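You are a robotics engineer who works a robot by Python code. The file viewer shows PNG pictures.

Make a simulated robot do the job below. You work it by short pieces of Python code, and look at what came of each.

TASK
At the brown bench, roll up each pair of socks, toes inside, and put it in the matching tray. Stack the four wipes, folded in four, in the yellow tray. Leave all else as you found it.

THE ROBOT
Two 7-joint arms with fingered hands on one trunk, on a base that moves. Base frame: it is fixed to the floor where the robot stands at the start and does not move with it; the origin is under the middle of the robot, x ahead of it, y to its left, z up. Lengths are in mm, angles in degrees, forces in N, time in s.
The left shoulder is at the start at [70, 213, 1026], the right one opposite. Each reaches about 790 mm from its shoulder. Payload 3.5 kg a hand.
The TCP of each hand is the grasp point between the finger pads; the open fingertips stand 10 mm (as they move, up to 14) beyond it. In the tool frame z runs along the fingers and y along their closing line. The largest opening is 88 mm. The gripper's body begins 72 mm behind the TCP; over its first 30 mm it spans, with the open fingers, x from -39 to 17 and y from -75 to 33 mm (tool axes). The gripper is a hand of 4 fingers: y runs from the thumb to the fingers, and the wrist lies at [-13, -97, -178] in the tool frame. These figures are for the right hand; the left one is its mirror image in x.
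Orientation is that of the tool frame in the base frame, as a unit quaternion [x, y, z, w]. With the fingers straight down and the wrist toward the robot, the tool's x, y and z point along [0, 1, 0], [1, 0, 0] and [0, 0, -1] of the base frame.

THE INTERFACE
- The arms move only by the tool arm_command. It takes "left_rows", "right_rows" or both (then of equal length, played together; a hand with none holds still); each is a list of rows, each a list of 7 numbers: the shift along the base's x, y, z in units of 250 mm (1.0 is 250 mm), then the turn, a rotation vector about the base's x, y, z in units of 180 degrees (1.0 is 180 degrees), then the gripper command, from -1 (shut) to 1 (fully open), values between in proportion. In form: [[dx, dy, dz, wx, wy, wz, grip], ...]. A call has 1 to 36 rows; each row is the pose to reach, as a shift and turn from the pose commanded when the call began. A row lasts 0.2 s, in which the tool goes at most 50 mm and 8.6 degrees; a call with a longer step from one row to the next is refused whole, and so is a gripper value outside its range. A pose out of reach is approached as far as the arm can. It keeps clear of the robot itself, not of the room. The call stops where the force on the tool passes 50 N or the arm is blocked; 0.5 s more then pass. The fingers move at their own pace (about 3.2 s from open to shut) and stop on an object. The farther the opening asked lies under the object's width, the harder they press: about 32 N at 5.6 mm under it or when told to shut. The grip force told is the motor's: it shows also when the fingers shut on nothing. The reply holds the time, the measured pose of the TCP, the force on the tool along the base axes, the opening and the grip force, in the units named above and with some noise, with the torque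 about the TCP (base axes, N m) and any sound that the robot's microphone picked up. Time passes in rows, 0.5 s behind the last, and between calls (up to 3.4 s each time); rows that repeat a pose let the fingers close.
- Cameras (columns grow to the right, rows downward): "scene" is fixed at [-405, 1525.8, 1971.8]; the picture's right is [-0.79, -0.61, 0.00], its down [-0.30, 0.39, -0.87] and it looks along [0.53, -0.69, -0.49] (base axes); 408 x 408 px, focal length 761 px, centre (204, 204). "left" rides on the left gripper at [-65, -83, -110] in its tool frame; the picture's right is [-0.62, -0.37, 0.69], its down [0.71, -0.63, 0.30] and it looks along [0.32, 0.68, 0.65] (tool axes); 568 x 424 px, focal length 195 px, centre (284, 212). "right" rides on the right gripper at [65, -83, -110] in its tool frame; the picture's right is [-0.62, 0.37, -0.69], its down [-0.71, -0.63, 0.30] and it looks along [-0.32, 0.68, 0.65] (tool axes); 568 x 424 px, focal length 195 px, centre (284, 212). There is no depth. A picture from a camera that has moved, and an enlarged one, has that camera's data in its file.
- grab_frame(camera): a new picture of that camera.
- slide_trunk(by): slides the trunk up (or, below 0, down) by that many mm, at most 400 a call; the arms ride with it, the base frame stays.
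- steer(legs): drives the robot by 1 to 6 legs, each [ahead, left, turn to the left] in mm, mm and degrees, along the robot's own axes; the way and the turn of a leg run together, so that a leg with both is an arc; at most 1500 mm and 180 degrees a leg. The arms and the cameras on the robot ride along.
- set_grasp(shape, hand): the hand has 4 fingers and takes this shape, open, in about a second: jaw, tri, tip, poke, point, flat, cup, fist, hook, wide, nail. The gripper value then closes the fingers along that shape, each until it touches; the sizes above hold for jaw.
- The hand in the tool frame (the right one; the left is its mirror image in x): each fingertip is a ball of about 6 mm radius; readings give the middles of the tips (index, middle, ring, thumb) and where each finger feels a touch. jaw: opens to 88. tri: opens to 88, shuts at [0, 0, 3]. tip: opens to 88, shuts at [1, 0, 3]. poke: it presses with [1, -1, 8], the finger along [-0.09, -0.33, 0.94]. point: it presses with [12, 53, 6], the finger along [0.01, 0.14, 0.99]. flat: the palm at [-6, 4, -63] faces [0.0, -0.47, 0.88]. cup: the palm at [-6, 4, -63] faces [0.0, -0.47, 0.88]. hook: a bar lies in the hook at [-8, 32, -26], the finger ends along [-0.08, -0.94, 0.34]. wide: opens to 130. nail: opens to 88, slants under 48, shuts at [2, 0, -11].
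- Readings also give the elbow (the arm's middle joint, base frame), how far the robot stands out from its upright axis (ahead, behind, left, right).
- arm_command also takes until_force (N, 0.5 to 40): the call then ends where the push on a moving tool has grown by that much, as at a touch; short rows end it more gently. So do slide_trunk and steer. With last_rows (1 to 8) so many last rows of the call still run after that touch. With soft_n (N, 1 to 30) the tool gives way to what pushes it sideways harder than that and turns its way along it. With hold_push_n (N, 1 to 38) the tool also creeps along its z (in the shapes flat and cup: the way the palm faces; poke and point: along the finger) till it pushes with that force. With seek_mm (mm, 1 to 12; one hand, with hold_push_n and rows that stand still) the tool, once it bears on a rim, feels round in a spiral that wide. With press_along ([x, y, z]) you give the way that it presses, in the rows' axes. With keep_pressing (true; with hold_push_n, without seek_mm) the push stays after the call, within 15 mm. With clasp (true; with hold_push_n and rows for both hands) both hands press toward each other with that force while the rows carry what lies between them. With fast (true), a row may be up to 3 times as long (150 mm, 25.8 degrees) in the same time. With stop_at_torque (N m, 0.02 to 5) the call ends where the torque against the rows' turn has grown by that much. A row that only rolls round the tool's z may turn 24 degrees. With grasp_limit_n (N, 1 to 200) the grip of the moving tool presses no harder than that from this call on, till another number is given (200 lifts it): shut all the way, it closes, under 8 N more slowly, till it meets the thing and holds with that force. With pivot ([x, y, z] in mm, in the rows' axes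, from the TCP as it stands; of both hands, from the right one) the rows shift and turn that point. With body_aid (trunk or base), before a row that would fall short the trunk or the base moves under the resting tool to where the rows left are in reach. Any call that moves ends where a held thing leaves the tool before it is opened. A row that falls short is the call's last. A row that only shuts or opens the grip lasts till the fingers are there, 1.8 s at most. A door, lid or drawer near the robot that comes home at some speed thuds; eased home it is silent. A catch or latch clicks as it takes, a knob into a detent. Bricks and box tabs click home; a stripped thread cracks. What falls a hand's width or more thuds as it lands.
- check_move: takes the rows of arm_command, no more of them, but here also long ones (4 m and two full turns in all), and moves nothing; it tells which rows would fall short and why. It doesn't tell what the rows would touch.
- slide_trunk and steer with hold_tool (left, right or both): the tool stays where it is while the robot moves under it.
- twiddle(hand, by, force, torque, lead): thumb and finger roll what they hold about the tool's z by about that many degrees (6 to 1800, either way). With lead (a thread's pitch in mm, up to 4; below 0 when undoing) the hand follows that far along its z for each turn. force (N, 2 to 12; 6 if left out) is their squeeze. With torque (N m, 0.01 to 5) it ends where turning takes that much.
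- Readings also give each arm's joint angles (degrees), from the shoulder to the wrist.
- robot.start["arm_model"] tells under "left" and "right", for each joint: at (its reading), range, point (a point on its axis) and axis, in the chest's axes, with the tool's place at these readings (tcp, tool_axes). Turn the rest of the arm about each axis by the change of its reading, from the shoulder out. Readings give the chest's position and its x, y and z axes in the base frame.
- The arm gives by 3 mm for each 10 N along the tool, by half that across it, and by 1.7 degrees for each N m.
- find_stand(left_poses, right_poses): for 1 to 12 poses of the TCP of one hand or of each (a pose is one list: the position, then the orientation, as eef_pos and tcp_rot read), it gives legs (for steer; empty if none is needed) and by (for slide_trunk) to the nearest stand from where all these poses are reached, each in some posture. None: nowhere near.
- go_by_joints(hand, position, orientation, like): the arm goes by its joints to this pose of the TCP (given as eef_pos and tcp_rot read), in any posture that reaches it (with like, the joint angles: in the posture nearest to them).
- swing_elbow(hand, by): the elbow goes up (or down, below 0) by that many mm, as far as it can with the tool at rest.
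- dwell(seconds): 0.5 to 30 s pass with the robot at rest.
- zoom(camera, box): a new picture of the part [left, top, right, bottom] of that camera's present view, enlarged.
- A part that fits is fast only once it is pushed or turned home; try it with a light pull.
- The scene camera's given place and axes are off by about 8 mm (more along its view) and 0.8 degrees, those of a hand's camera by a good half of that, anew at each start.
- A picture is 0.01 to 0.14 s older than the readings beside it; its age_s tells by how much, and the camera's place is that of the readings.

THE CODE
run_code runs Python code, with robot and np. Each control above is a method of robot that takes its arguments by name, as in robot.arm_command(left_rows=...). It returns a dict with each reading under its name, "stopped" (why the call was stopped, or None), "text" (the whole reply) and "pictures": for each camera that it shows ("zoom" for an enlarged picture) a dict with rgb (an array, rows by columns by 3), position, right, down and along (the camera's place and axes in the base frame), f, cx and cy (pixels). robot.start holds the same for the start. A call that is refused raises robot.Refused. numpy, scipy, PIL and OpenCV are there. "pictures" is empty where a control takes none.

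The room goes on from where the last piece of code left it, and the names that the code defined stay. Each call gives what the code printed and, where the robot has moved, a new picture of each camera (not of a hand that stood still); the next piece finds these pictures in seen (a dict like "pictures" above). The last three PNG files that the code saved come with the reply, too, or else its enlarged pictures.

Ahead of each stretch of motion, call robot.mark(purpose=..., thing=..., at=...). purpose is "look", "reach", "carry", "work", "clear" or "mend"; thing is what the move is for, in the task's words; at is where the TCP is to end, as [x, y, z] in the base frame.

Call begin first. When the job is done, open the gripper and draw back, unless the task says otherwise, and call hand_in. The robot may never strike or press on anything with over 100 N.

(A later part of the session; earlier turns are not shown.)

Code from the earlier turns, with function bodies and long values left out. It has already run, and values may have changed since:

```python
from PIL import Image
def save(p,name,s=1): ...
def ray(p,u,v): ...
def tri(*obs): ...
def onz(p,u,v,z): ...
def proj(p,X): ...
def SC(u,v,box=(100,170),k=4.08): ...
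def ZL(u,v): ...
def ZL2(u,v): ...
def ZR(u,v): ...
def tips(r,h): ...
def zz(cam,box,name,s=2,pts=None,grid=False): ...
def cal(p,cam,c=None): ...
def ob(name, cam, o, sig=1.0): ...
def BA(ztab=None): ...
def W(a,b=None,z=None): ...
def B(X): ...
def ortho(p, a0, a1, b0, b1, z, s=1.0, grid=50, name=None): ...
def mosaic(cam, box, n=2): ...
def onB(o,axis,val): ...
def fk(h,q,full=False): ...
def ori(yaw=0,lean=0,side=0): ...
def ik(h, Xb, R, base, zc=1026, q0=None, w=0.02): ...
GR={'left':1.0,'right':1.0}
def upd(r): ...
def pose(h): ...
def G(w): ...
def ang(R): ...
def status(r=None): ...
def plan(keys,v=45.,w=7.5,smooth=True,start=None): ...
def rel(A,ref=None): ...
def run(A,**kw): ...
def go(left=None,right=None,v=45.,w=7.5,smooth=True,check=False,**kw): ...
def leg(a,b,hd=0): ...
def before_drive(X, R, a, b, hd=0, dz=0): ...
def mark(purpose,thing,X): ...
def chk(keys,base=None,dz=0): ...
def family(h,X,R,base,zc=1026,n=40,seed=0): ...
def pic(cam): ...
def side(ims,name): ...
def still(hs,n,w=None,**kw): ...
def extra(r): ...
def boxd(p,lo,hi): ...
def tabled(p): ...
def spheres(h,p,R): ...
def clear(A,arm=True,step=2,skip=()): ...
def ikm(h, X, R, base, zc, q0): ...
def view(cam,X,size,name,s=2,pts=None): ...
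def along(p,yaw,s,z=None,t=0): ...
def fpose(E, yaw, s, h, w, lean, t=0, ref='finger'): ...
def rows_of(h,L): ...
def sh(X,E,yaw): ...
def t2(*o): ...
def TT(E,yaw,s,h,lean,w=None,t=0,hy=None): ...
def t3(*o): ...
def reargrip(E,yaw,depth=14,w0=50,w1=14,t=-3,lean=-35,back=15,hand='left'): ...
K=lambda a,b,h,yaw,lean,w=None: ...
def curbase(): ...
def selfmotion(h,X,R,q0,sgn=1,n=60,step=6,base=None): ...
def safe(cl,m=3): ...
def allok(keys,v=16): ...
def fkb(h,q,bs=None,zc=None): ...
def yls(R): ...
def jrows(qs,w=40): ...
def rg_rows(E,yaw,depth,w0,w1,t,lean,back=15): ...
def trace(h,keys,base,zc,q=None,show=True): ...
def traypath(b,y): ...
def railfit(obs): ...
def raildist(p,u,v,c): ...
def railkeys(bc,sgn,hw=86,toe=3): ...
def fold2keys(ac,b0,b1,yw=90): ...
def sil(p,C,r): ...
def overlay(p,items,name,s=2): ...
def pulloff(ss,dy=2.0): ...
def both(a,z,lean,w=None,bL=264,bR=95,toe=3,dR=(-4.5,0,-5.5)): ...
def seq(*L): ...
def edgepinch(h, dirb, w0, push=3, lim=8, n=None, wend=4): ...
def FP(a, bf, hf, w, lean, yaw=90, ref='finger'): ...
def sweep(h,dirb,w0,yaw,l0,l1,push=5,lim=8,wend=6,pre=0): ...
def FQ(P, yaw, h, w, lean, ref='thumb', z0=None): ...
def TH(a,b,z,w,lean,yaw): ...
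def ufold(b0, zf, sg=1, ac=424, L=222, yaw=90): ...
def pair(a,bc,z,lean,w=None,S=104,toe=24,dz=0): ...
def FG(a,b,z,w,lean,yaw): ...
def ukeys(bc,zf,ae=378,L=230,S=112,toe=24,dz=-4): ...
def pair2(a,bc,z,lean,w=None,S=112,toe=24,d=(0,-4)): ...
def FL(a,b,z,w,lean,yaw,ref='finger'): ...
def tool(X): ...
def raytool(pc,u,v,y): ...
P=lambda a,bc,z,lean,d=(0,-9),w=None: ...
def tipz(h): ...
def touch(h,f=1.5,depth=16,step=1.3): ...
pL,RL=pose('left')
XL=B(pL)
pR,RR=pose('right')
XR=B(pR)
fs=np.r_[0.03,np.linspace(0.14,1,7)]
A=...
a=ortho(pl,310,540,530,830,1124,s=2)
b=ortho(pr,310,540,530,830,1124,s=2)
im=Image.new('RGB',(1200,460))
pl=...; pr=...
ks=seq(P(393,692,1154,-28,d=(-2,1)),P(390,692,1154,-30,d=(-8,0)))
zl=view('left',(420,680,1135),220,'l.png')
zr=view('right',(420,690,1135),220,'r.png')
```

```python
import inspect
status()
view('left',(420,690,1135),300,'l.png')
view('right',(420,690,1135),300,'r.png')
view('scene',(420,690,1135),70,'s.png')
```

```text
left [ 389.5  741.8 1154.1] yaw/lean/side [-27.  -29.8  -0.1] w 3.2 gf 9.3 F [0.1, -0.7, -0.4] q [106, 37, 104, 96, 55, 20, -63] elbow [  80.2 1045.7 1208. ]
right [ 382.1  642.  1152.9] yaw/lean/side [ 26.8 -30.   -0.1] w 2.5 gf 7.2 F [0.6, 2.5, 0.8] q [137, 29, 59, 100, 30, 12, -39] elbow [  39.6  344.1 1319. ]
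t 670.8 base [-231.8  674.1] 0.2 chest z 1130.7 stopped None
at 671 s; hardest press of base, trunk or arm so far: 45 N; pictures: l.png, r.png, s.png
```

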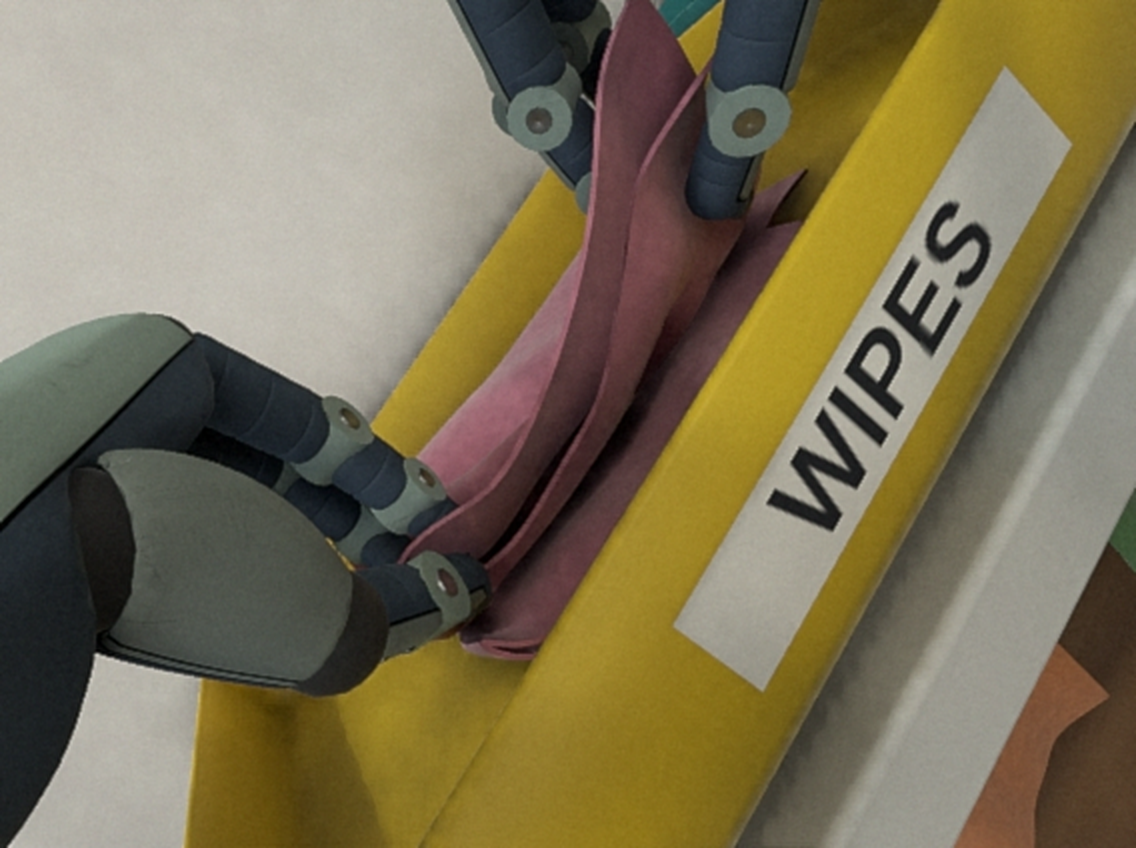

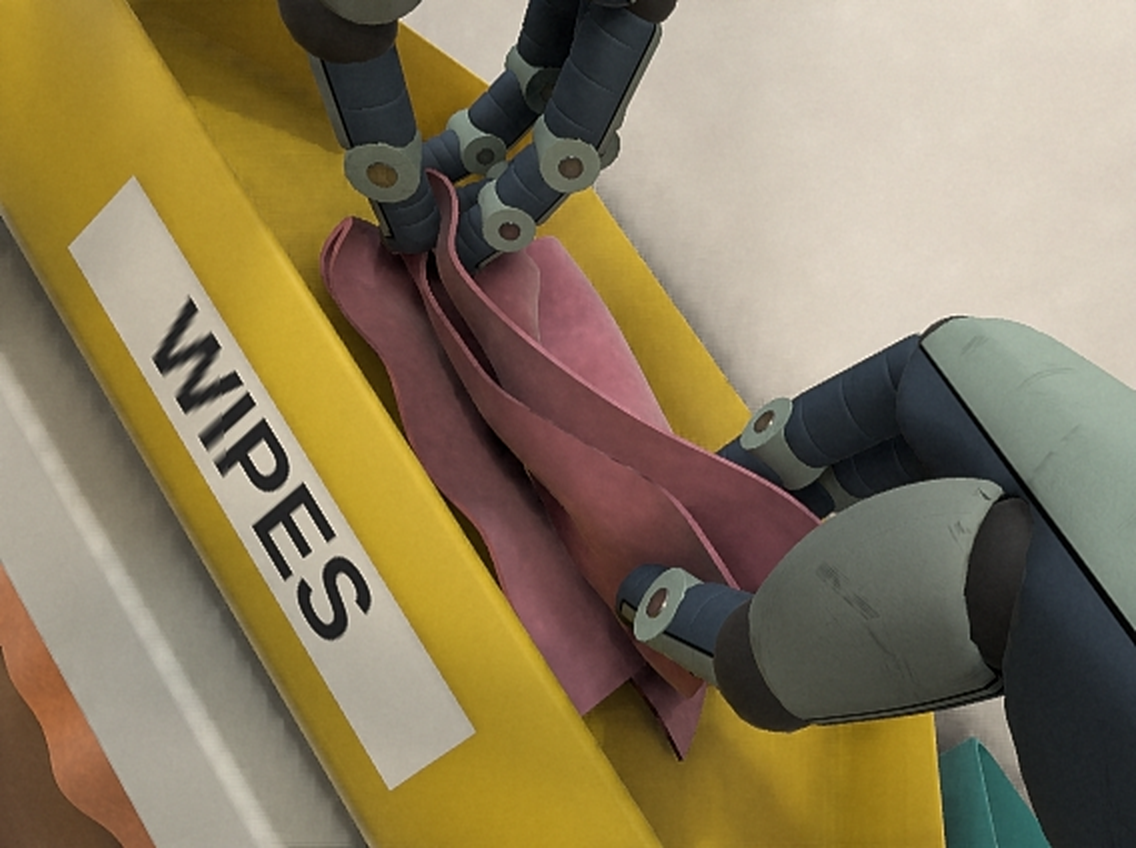

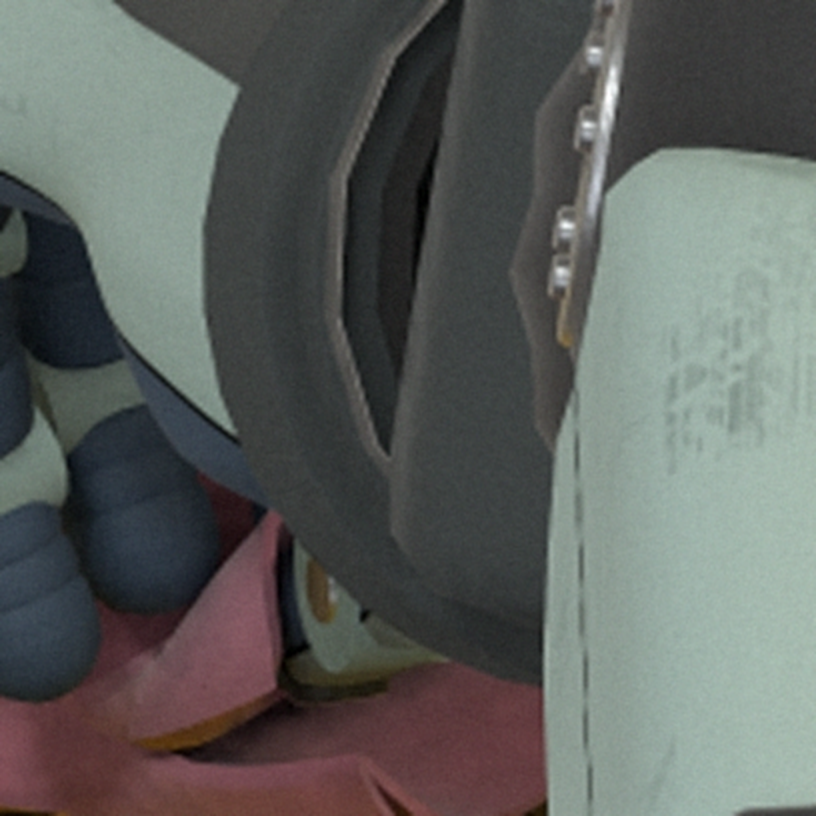

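```python
for h in('left','right'): print(h,tipz(h).round(1))
K={'left':[FG(397,736,1143,3,-10,-27),FG(395,736,1140,20,-3,-27),FG(375,740,1139,20,-3,-27),FG(375,740,1185,20,-10,-27)],
   'right':[FG(391,645,1143,3,-10,27),FG(389,645,1140,20,-3,27),FG(370,642,1139,20,-3,27),FG(370,642,1185,20,-10,27)]}
for h in K:
    for k in K[h]: print(h,np.round(k[0],1))
print(allok(K,20))
```

```text
left [[ 392.5  734.1 1153.7]
 [ 401.1  747.2 1155.6]
 [ 401.2  761.9 1154.2]
 [ 385.7  743.  1150.7]]
right [[ 386.3  649.9 1151.7]
 [ 391.2  635.7 1151.9]
 [ 393.2  622.4 1152. ]
 [ 376.6  640.2 1147.4]]
left [ 389.7  739.7 1144.6]
left [ 380.4  743.5 1142.1]
left [ 360.4  747.5 1141.1]
left [ 360.2  747.5 1185.1]
right [ 383.7  641.3 1144.6]
right [ 374.4  637.5 1142.1]
right [ 355.4  634.5 1141.1]
right [ 355.2  634.5 1185.1]
True
at 671 s; hardest press of base, trunk or arm so far: 45 N; pictures: scene
```

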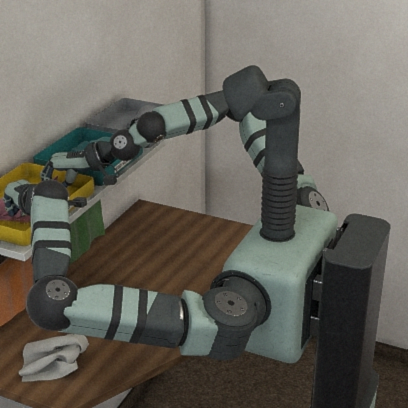

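```python
mark('clear','pink wipe',(380,690,1142))
K1={'left':[FG(396,738,1145,None or 3,-12,-27),FG(394,738,1141,20,-3,-27)],
    'right':[FG(392,644,1144,3,-12,27),FG(391,644,1140,20,-3,27)]}
K1['left'][0]=(K1['left'][0][0],K1['left'][0][1],None);K1['right'][0]=(K1['right'][0][0],K1['right'][0][1],None)
print(GR)
r=go(**K1,v=12,w=6)
status()
for h in('left','right'): print(h,tipz(h).round(1))
view('left',(400,690,1135),300,'l.png')
view('right',(400,690,1135),300,'r.png')
```

```text
{'left': -1.0, 'right': -1.0}
left [ 379.5  745.7 1143.8] yaw/lean/side [-27.4  -3.1  -0.1] w 22.0 gf 0.0 F [0.1, -0.7, 0.3] q [120, 19, 93, 64, 75, -6, -67] elbow [  89.8  956.1 1275.1]
right [ 376.7  637.2 1143.1] yaw/lean/side [27.1 -3.  -0.1] w 20.2 gf 0.1 F [0.5, 1.1, 0.6] q [138, 12, 55, 74, 45, -26, -42] elbow [  51.3  423.9 1337.1]
t 672.5 base [-231.8  674.1] 0.2 chest z 1129.7 stopped None
left [[ 391.9  734.1 1141.3]
 [ 400.5  743.9 1141.8]
 [ 405.8  758.8 1145.4]
 [ 364.4  753.5 1141.2]]
right [[ 388.1  649.2 1141.1]
 [ 395.5  636.4 1141.5]
 [ 402.1  624.3 1143.6]
 [ 362.   630.  1139. ]]
at 673 s; hardest press of base, trunk or arm so far: 45 N; pictures: scene, right, left, l.png, r.png
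```

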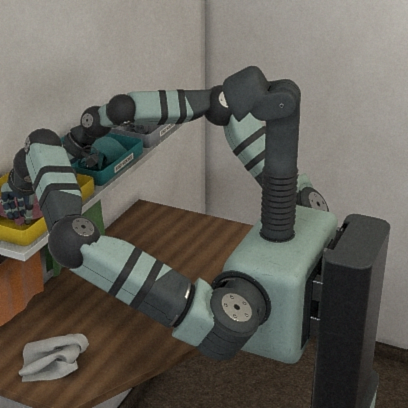

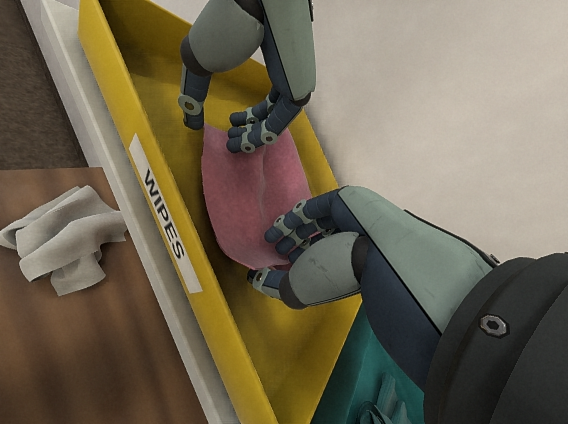

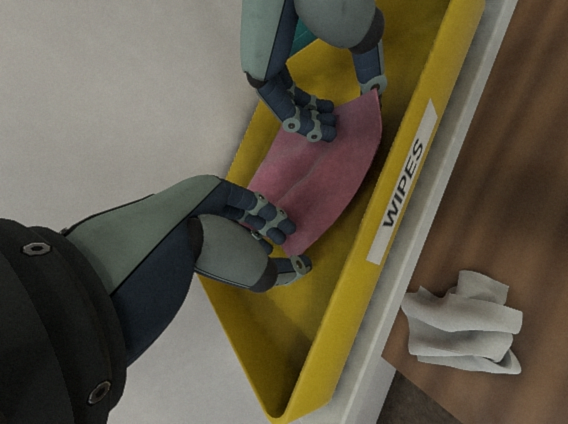

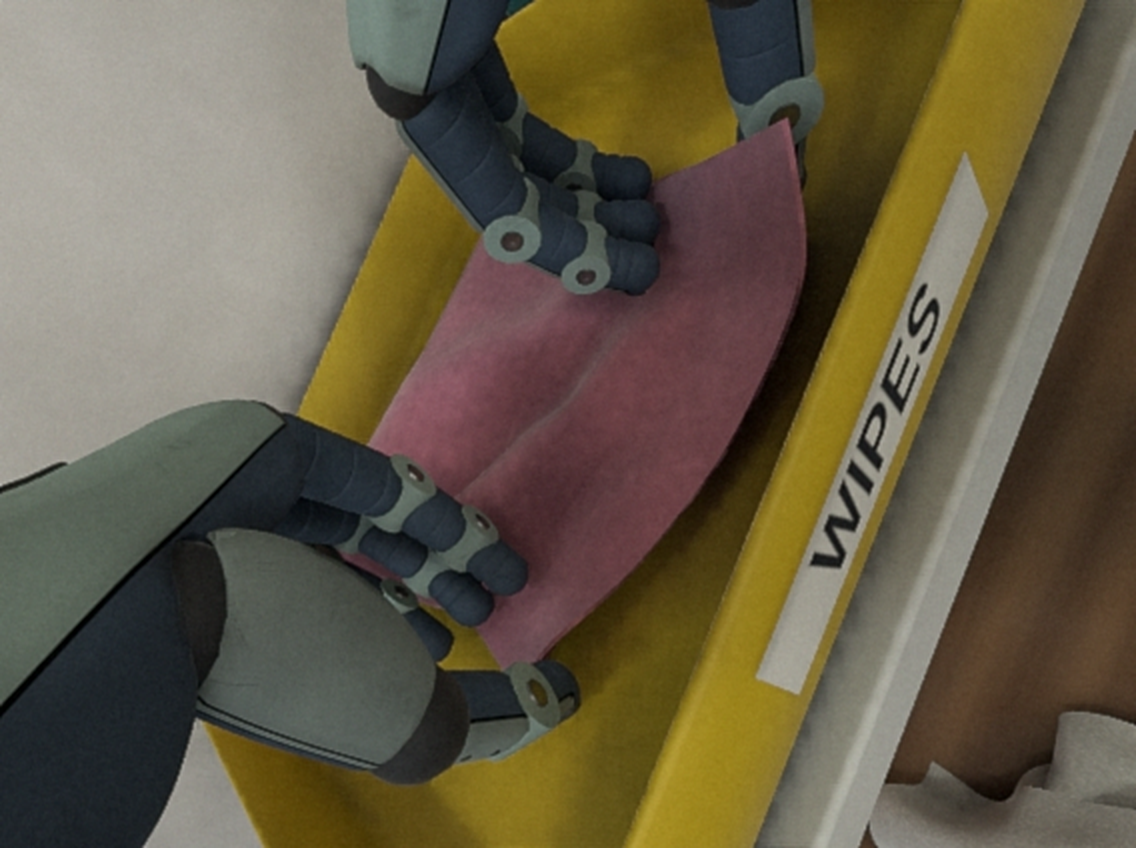

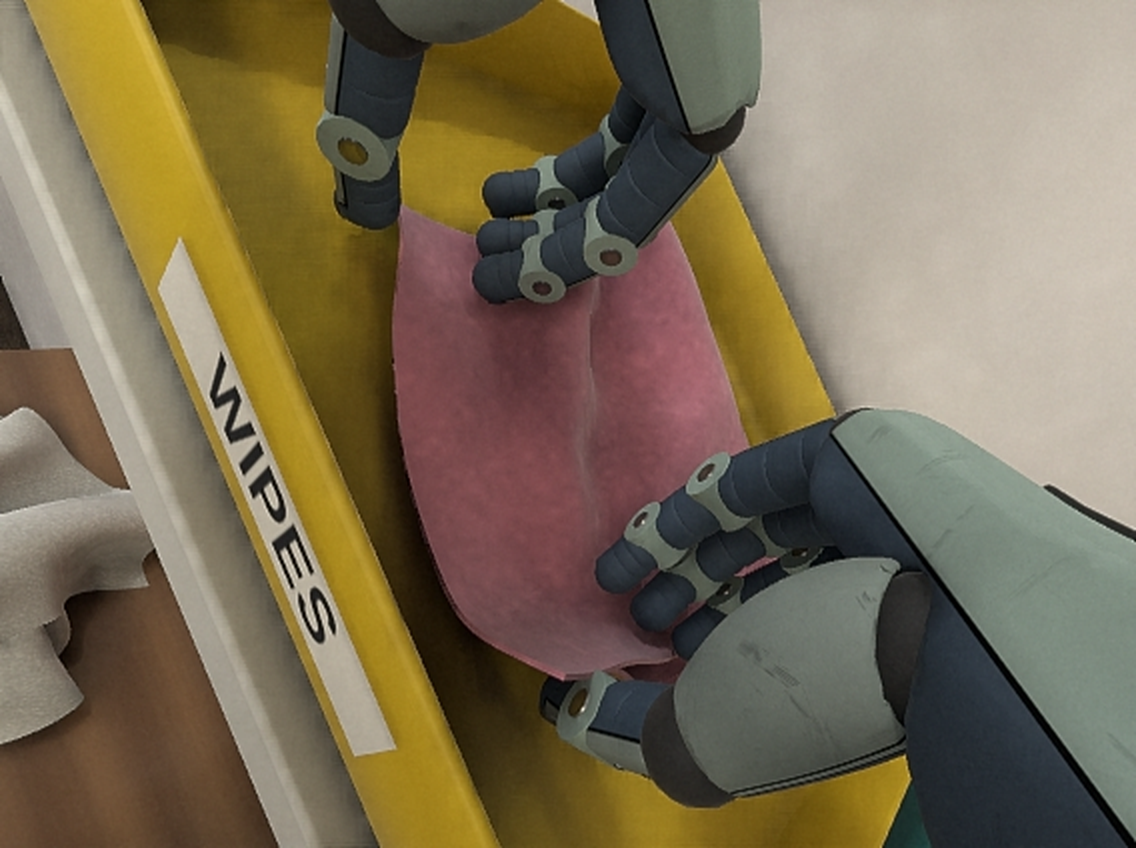

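```python
K2={'left':[FG(380,750,1139,24,-3,-27),FG(380,760,1146,30,-3,-27),FG(385,765,1195,34,-8,-24),FG(380,775,1235,40,-15,-20)],
    'right':[FG(378,632,1138,24,-3,27),FG(378,621,1145,30,-3,27),FG(383,615,1195,34,-8,24),FG(378,600,1235,40,-15,20)]}
if allok(K2,20):
    mark('clear','pink wipe',(355,690,1230))
    r=go(**K2,v=[10,12,30,35],w=6)
status()
pl=view('left',(430,690,1128),260,'l.png')
pr=view('right',(430,690,1128),260,'r.png')
i1=ortho(pic('left'),320,530,540,830,1130,2.2,25);i2=ortho(pic('right'),320,530,540,830,1130,2.2,25)
im=Image.new('RGB',(i1.width*2,i1.height));im.paste(i1,(0,0));im.paste(i2,(i1.width,0));im.save('o.png')
```

```text
left [ 354.3  783.5 1231. ] yaw/lean/side [-19.9 -14.9   0.1] w 39.2 gf 0.1 F [-0.1, -1.1, -0.3] q [135, 29, 85, 80, 69, -6, -52] elbow [  34.2 1008.4 1319.9]
right [ 352.   591.2 1230.6] yaw/lean/side [ 20.1 -15.2   0.2] w 38.2 gf 0.1 F [0.4, 1.7, 0.7] q [149, 24, 59, 85, 49, -17, -37] elbow [-5.0000e-01  3.6590e+02  1.3631e+03]
t 675.6 base [-231.8  674.1] 0.2 chest z 1130.2 stopped None
at 676 s; hardest press of base, trunk or arm so far: 45 N; pictures: scene, right, left, l.png, r.png, o.png
```

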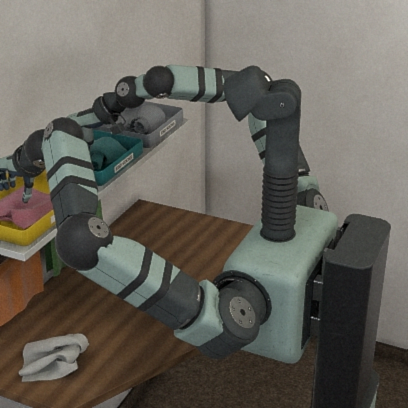

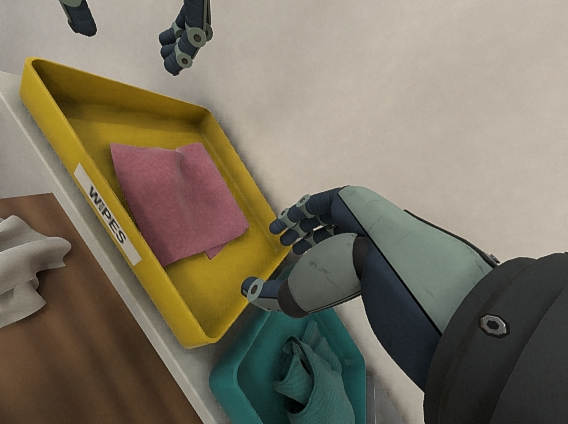

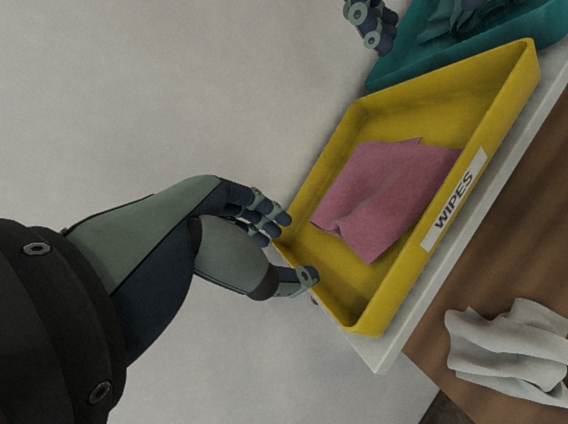

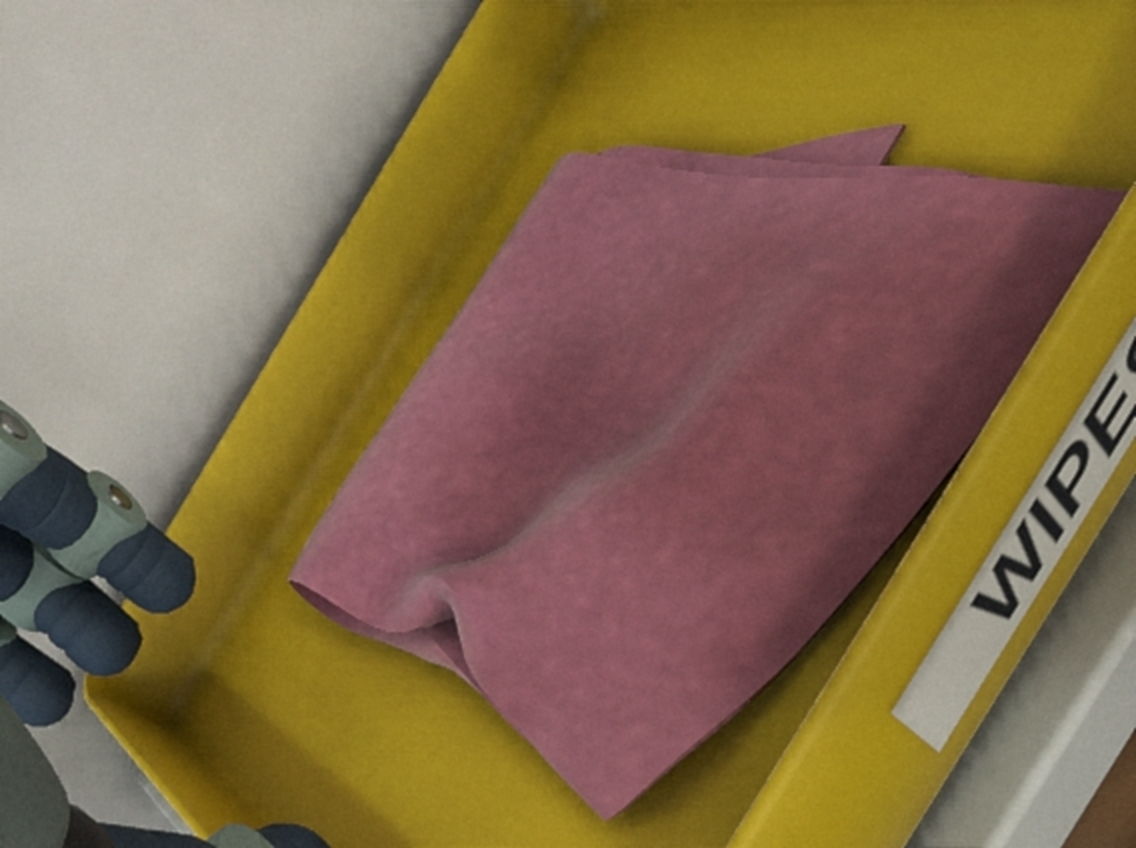

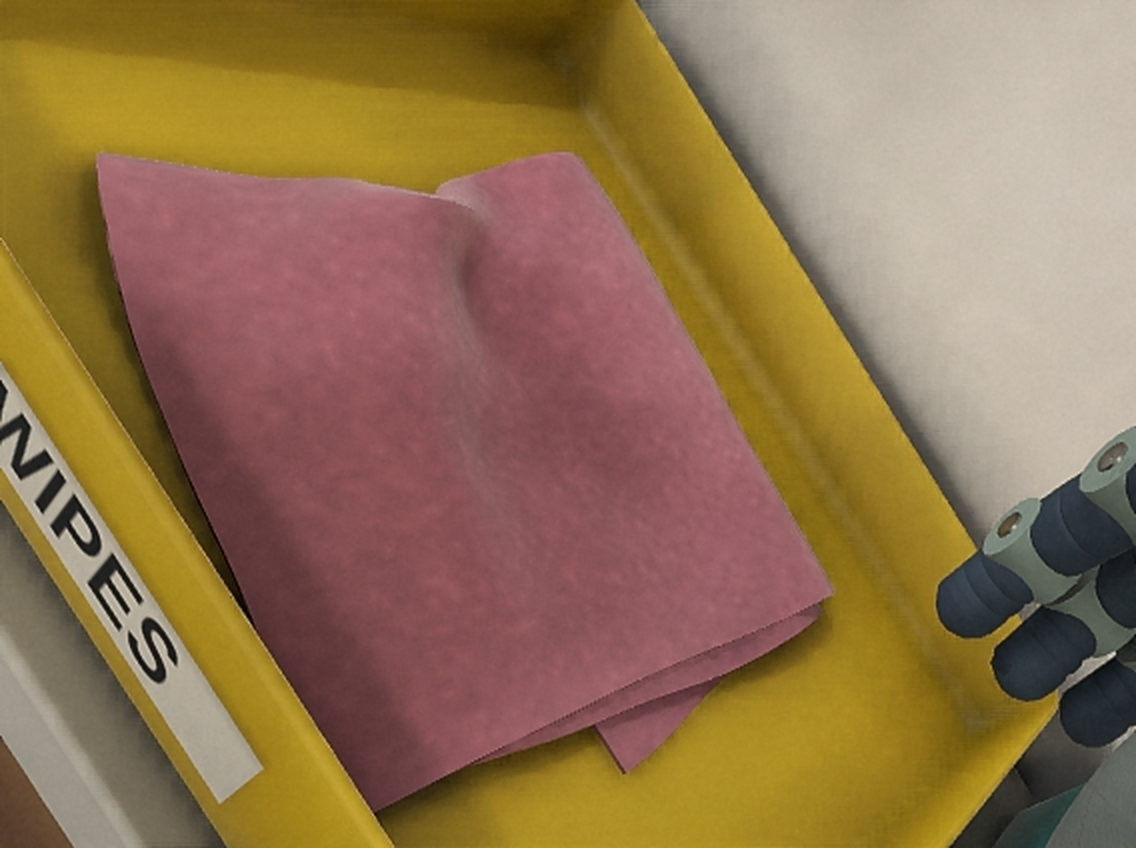

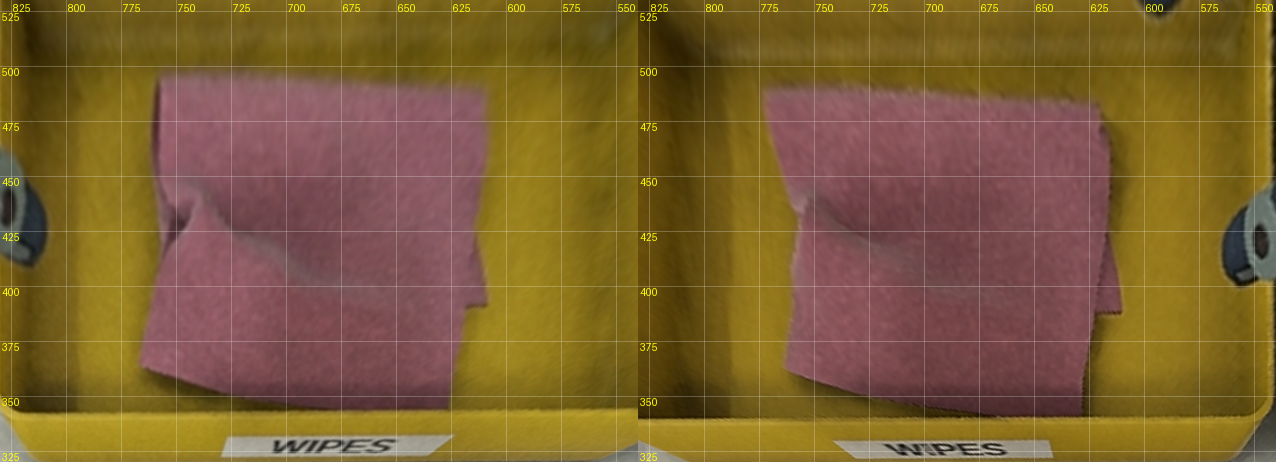

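```python
a1=view('right',(385,622,1126),110,'r.png')
a2=view('left',(400,760,1126),130,'l.png')
a3=view('scene',(420,690,1126),230,'s.png')
```

```text
at 676 s; hardest press of base, trunk or arm so far: 45 N; pictures: r.png, l.png, s.png
```

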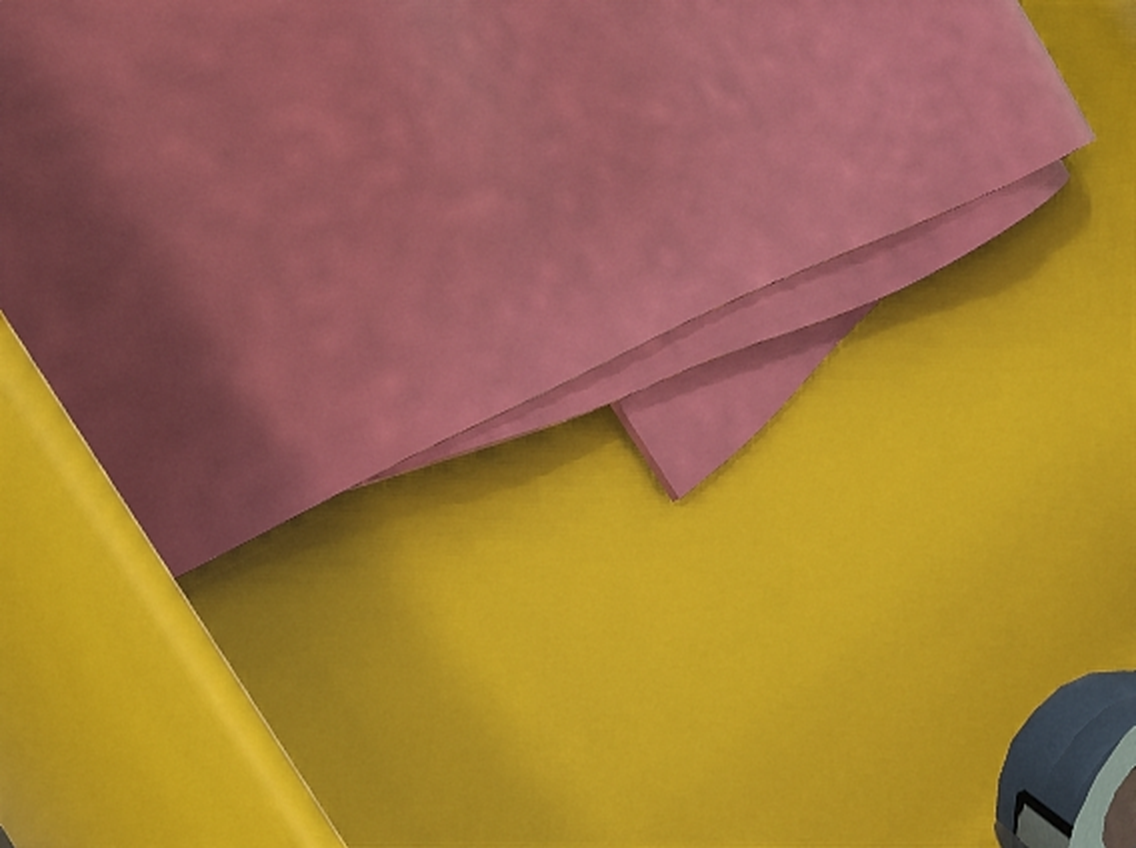

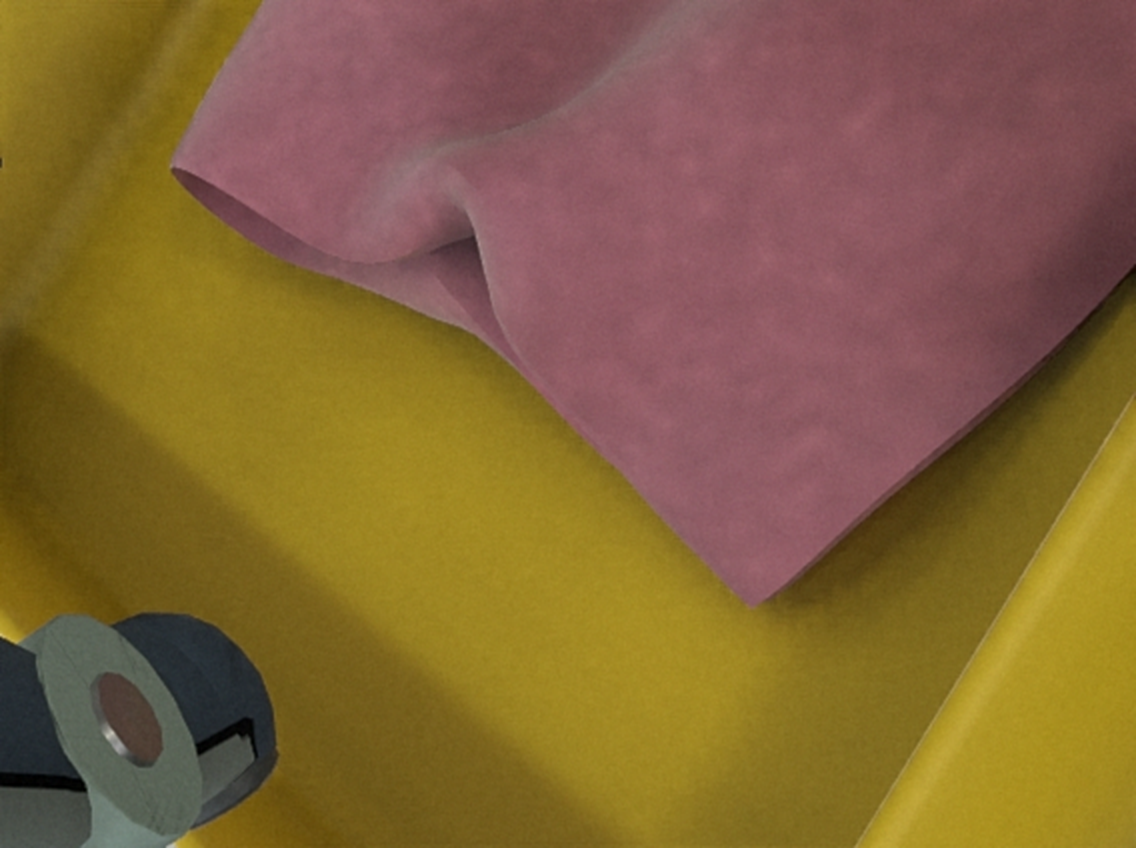

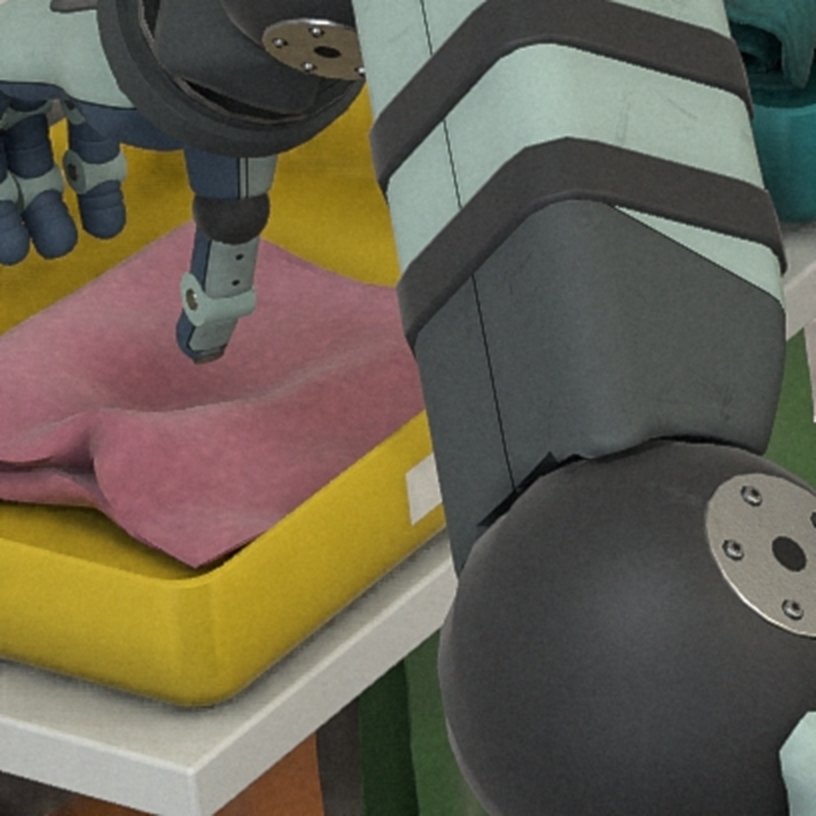

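```python
for n,(l,r) in {'back-left':((290,580),(575,153)),'back-right':((607,149),(833,594)),'front-left':((607,820),(98,153)),'bottom right':((905,124),(625,773)),'pleat':((445,585),(478,212))}.items():
    print(n,t3((pl,*l),(pr,*r)))
print(pl['position'].round(),B(pl['position']).round(),B(pr['position']).round())
```

```text
back-left (array([ 465.5,  757.9, 1148.9]), [1.3, 1.3])
back-right (array([ 456.9,  619.6, 1145.8]), [2.6, 2.6])
front-left (array([ 365.9,  766.6, 1126.6]), [0.8, 0.8])
bottom right (array([ 388.3,  610. , 1131.5]), [1.2, 1.2])
pleat (array([ 423.1,  740.5, 1144.2]), [1.5, 1.5])
[ 646.  632. 1317.] [ 233.  761. 1317.] [ 236.  617. 1320.]
at 676 s; hardest press of base, trunk or arm so far: 45 N; pictures: none, as the robot has not moved
```

```python
pl0,pr0=pic('left'),pic('right')
K={'left':[((440,870,1235),ori(-50,-15),40)],'right':[((440,505,1235),ori(45,-15),40)]}
ok=allok(K,30);print(ok)
if ok:
    mark('look','pink wipe',(440,505,1235))
    go(**K,v=40,w=8)
    status()
    pl1=view('left',(425,720,1130),230,'l.png');pr1=view('right',(425,650,1130),230,'r.png')
```

```text
True
left [ 441.4  870.5 1236.4] yaw/lean/side [-50.1 -14.9  -0.2] w 39.2 gf 0.1 F [-0.2, -1.2, -0.3] q [124, 12, 44, 16, 30, -76, -78] elbow [  93.6  932.7 1278.9]
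right [ 442.7  505.1 1234. ] yaw/lean/side [ 45.  -14.9   0.1] w 38.2 gf 0.0 F [0.1, 1.6, 0.9] q [132, 19, 46, 39, 28, -59, -69] elbow [  68.6  388.6 1309.3]
t 677.8 base [-231.8  674.1] 0.2 chest z 1130.9 stopped None
at 678 s; hardest press of base, trunk or arm so far: 45 N; pictures: scene, right, left, l.png, r.png
```

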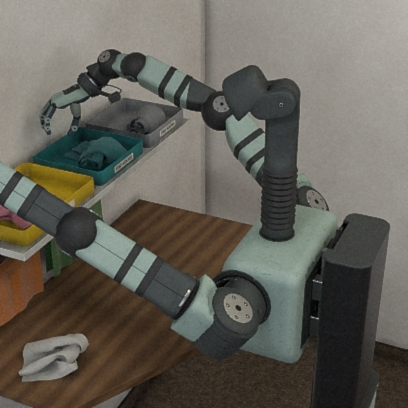

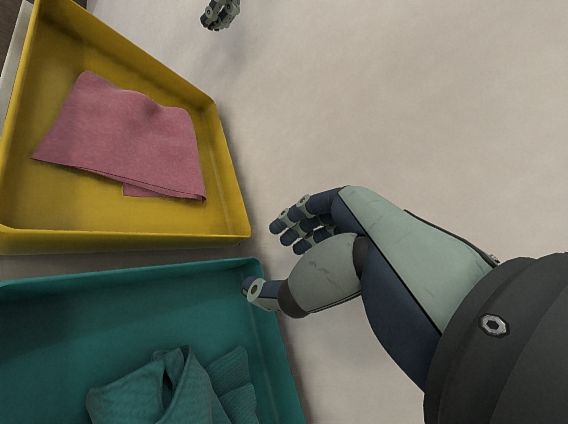

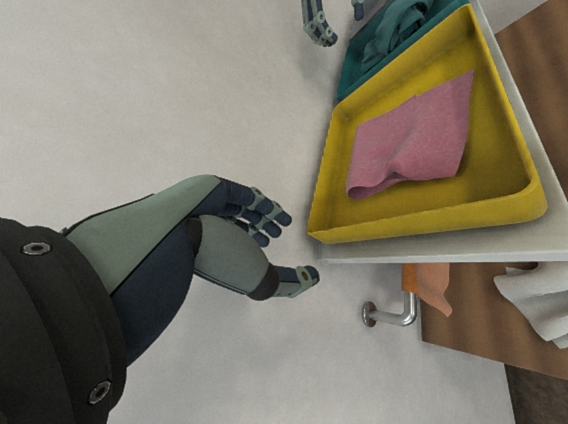

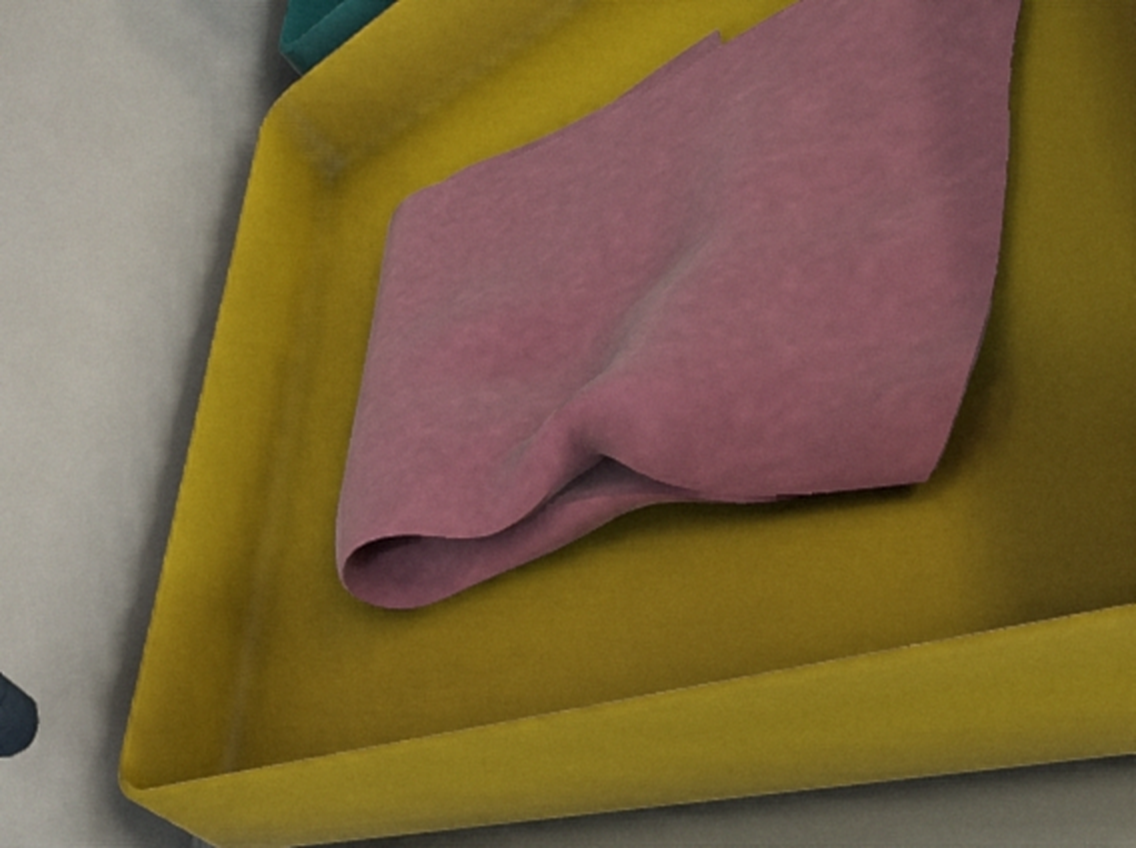

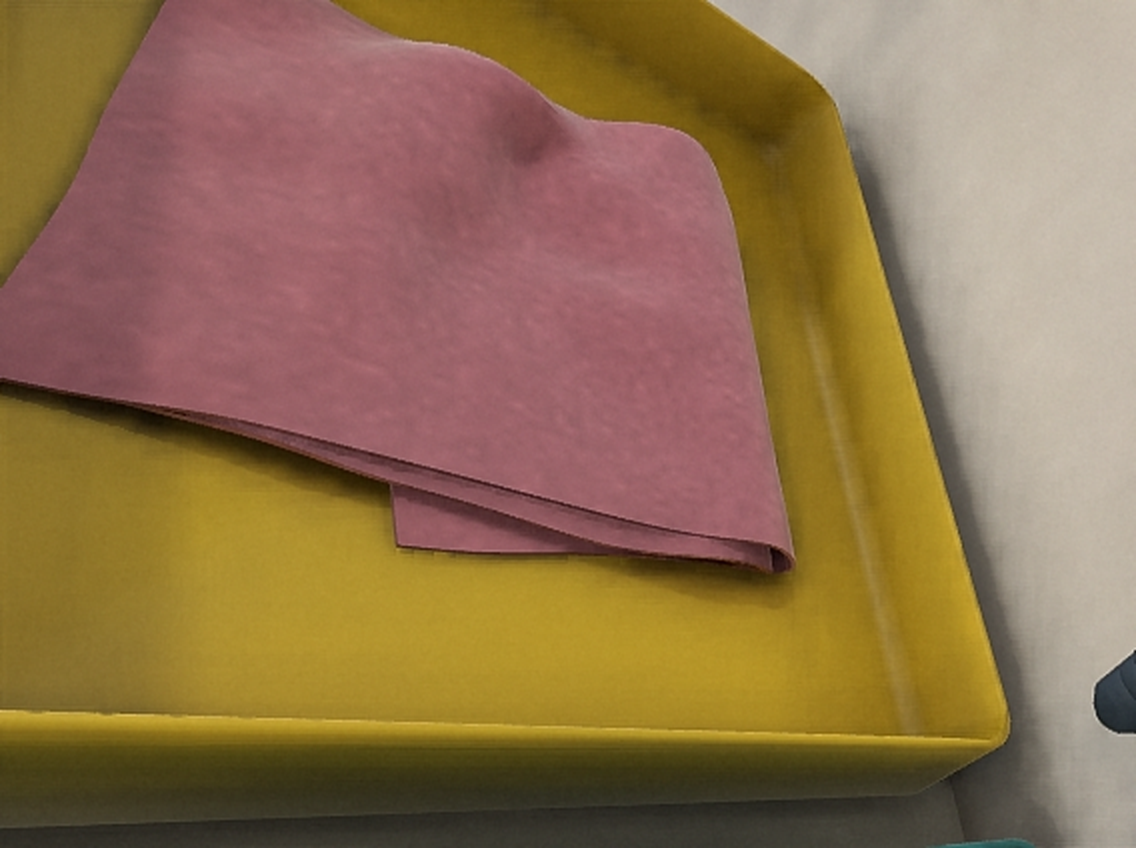

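```python
pr2,pl2=pic('right'),pic('left')
print('top right', onB((pr2,32,157),2,1125), onB((pl2,475,70),2,1125))
print('bottom right', t3((pr1,397,545),(pr,625,773)), t3((pr1,397,545),(pl,905,124)),t3((pr1,397,545),(pl1,718,30)))
print('fold right', onB((pr1,795/2,562/2),1,617), onB((pr1,760/2,541/2),1,617),onB((pr1,775/2,573/2),1,617))
print('fold left', onB((pl1,343/2,575/2),1,760), onB((pl1,400/2,536/2),1,760),onB((pl1,405/2,608/2),1,760))
print('front-left',t3((pl1,928,482),(pl,607,820)),t3((pl1,928,482),(pr,98,153)))
print('lower left end?',onB((pl1,778/2,500/2),2,1124))
print('tray back floor edge',onB((pr1,870/2,560/2),2,1122),onB((pl1,262/2,560/2),2,1122))
view('right',(360,630,1126),120,'r.png');view('left',(390,760,1126),110,'l.png')
i1=ortho(pl2,320,530,540,830,1126,2.2,25);i2=ortho(pr2,320,530,540,830,1126,2.2,25)
im=Image.new('RGB',(i1.width*2,i1.height));im.paste(i1,(0,0));im.paste(i2,(i1.width,0));im.save('o.png')
```

```text
top right [ 334.4  632.4 1125. ] [ 331.9  617.6 1125. ]
bottom right (array([ 390.9,  609.8, 1126.4]), [0.1, 0.1]) (array([ 390.5,  608.1, 1129.8]), [0.7, 0.7]) (array([ 389.7,  606.8, 1131.2]), [0.3, 0.3])
fold right [ 474.9  617.  1138.1] [ 461.  617. 1144.] [ 473.2  617.  1131.3]
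fold left [ 467.3  760.  1150.4] [ 447.8  760.  1156.8] [ 462.8  760.  1131.7]
front-left (array([ 362.4,  766.3, 1133.2]), [0.3, 0.3]) (array([ 363. ,  763.7, 1129.9]), [0.3, 0.3])
lower left end? [ 387.   753.5 1124. ]
tray back floor edge [ 516.5  635.6 1122. ] [ 522.5  718.4 1122. ]
at 678 s; hardest press of base, trunk or arm so far: 45 N; pictures: r.png, l.png, o.png
```

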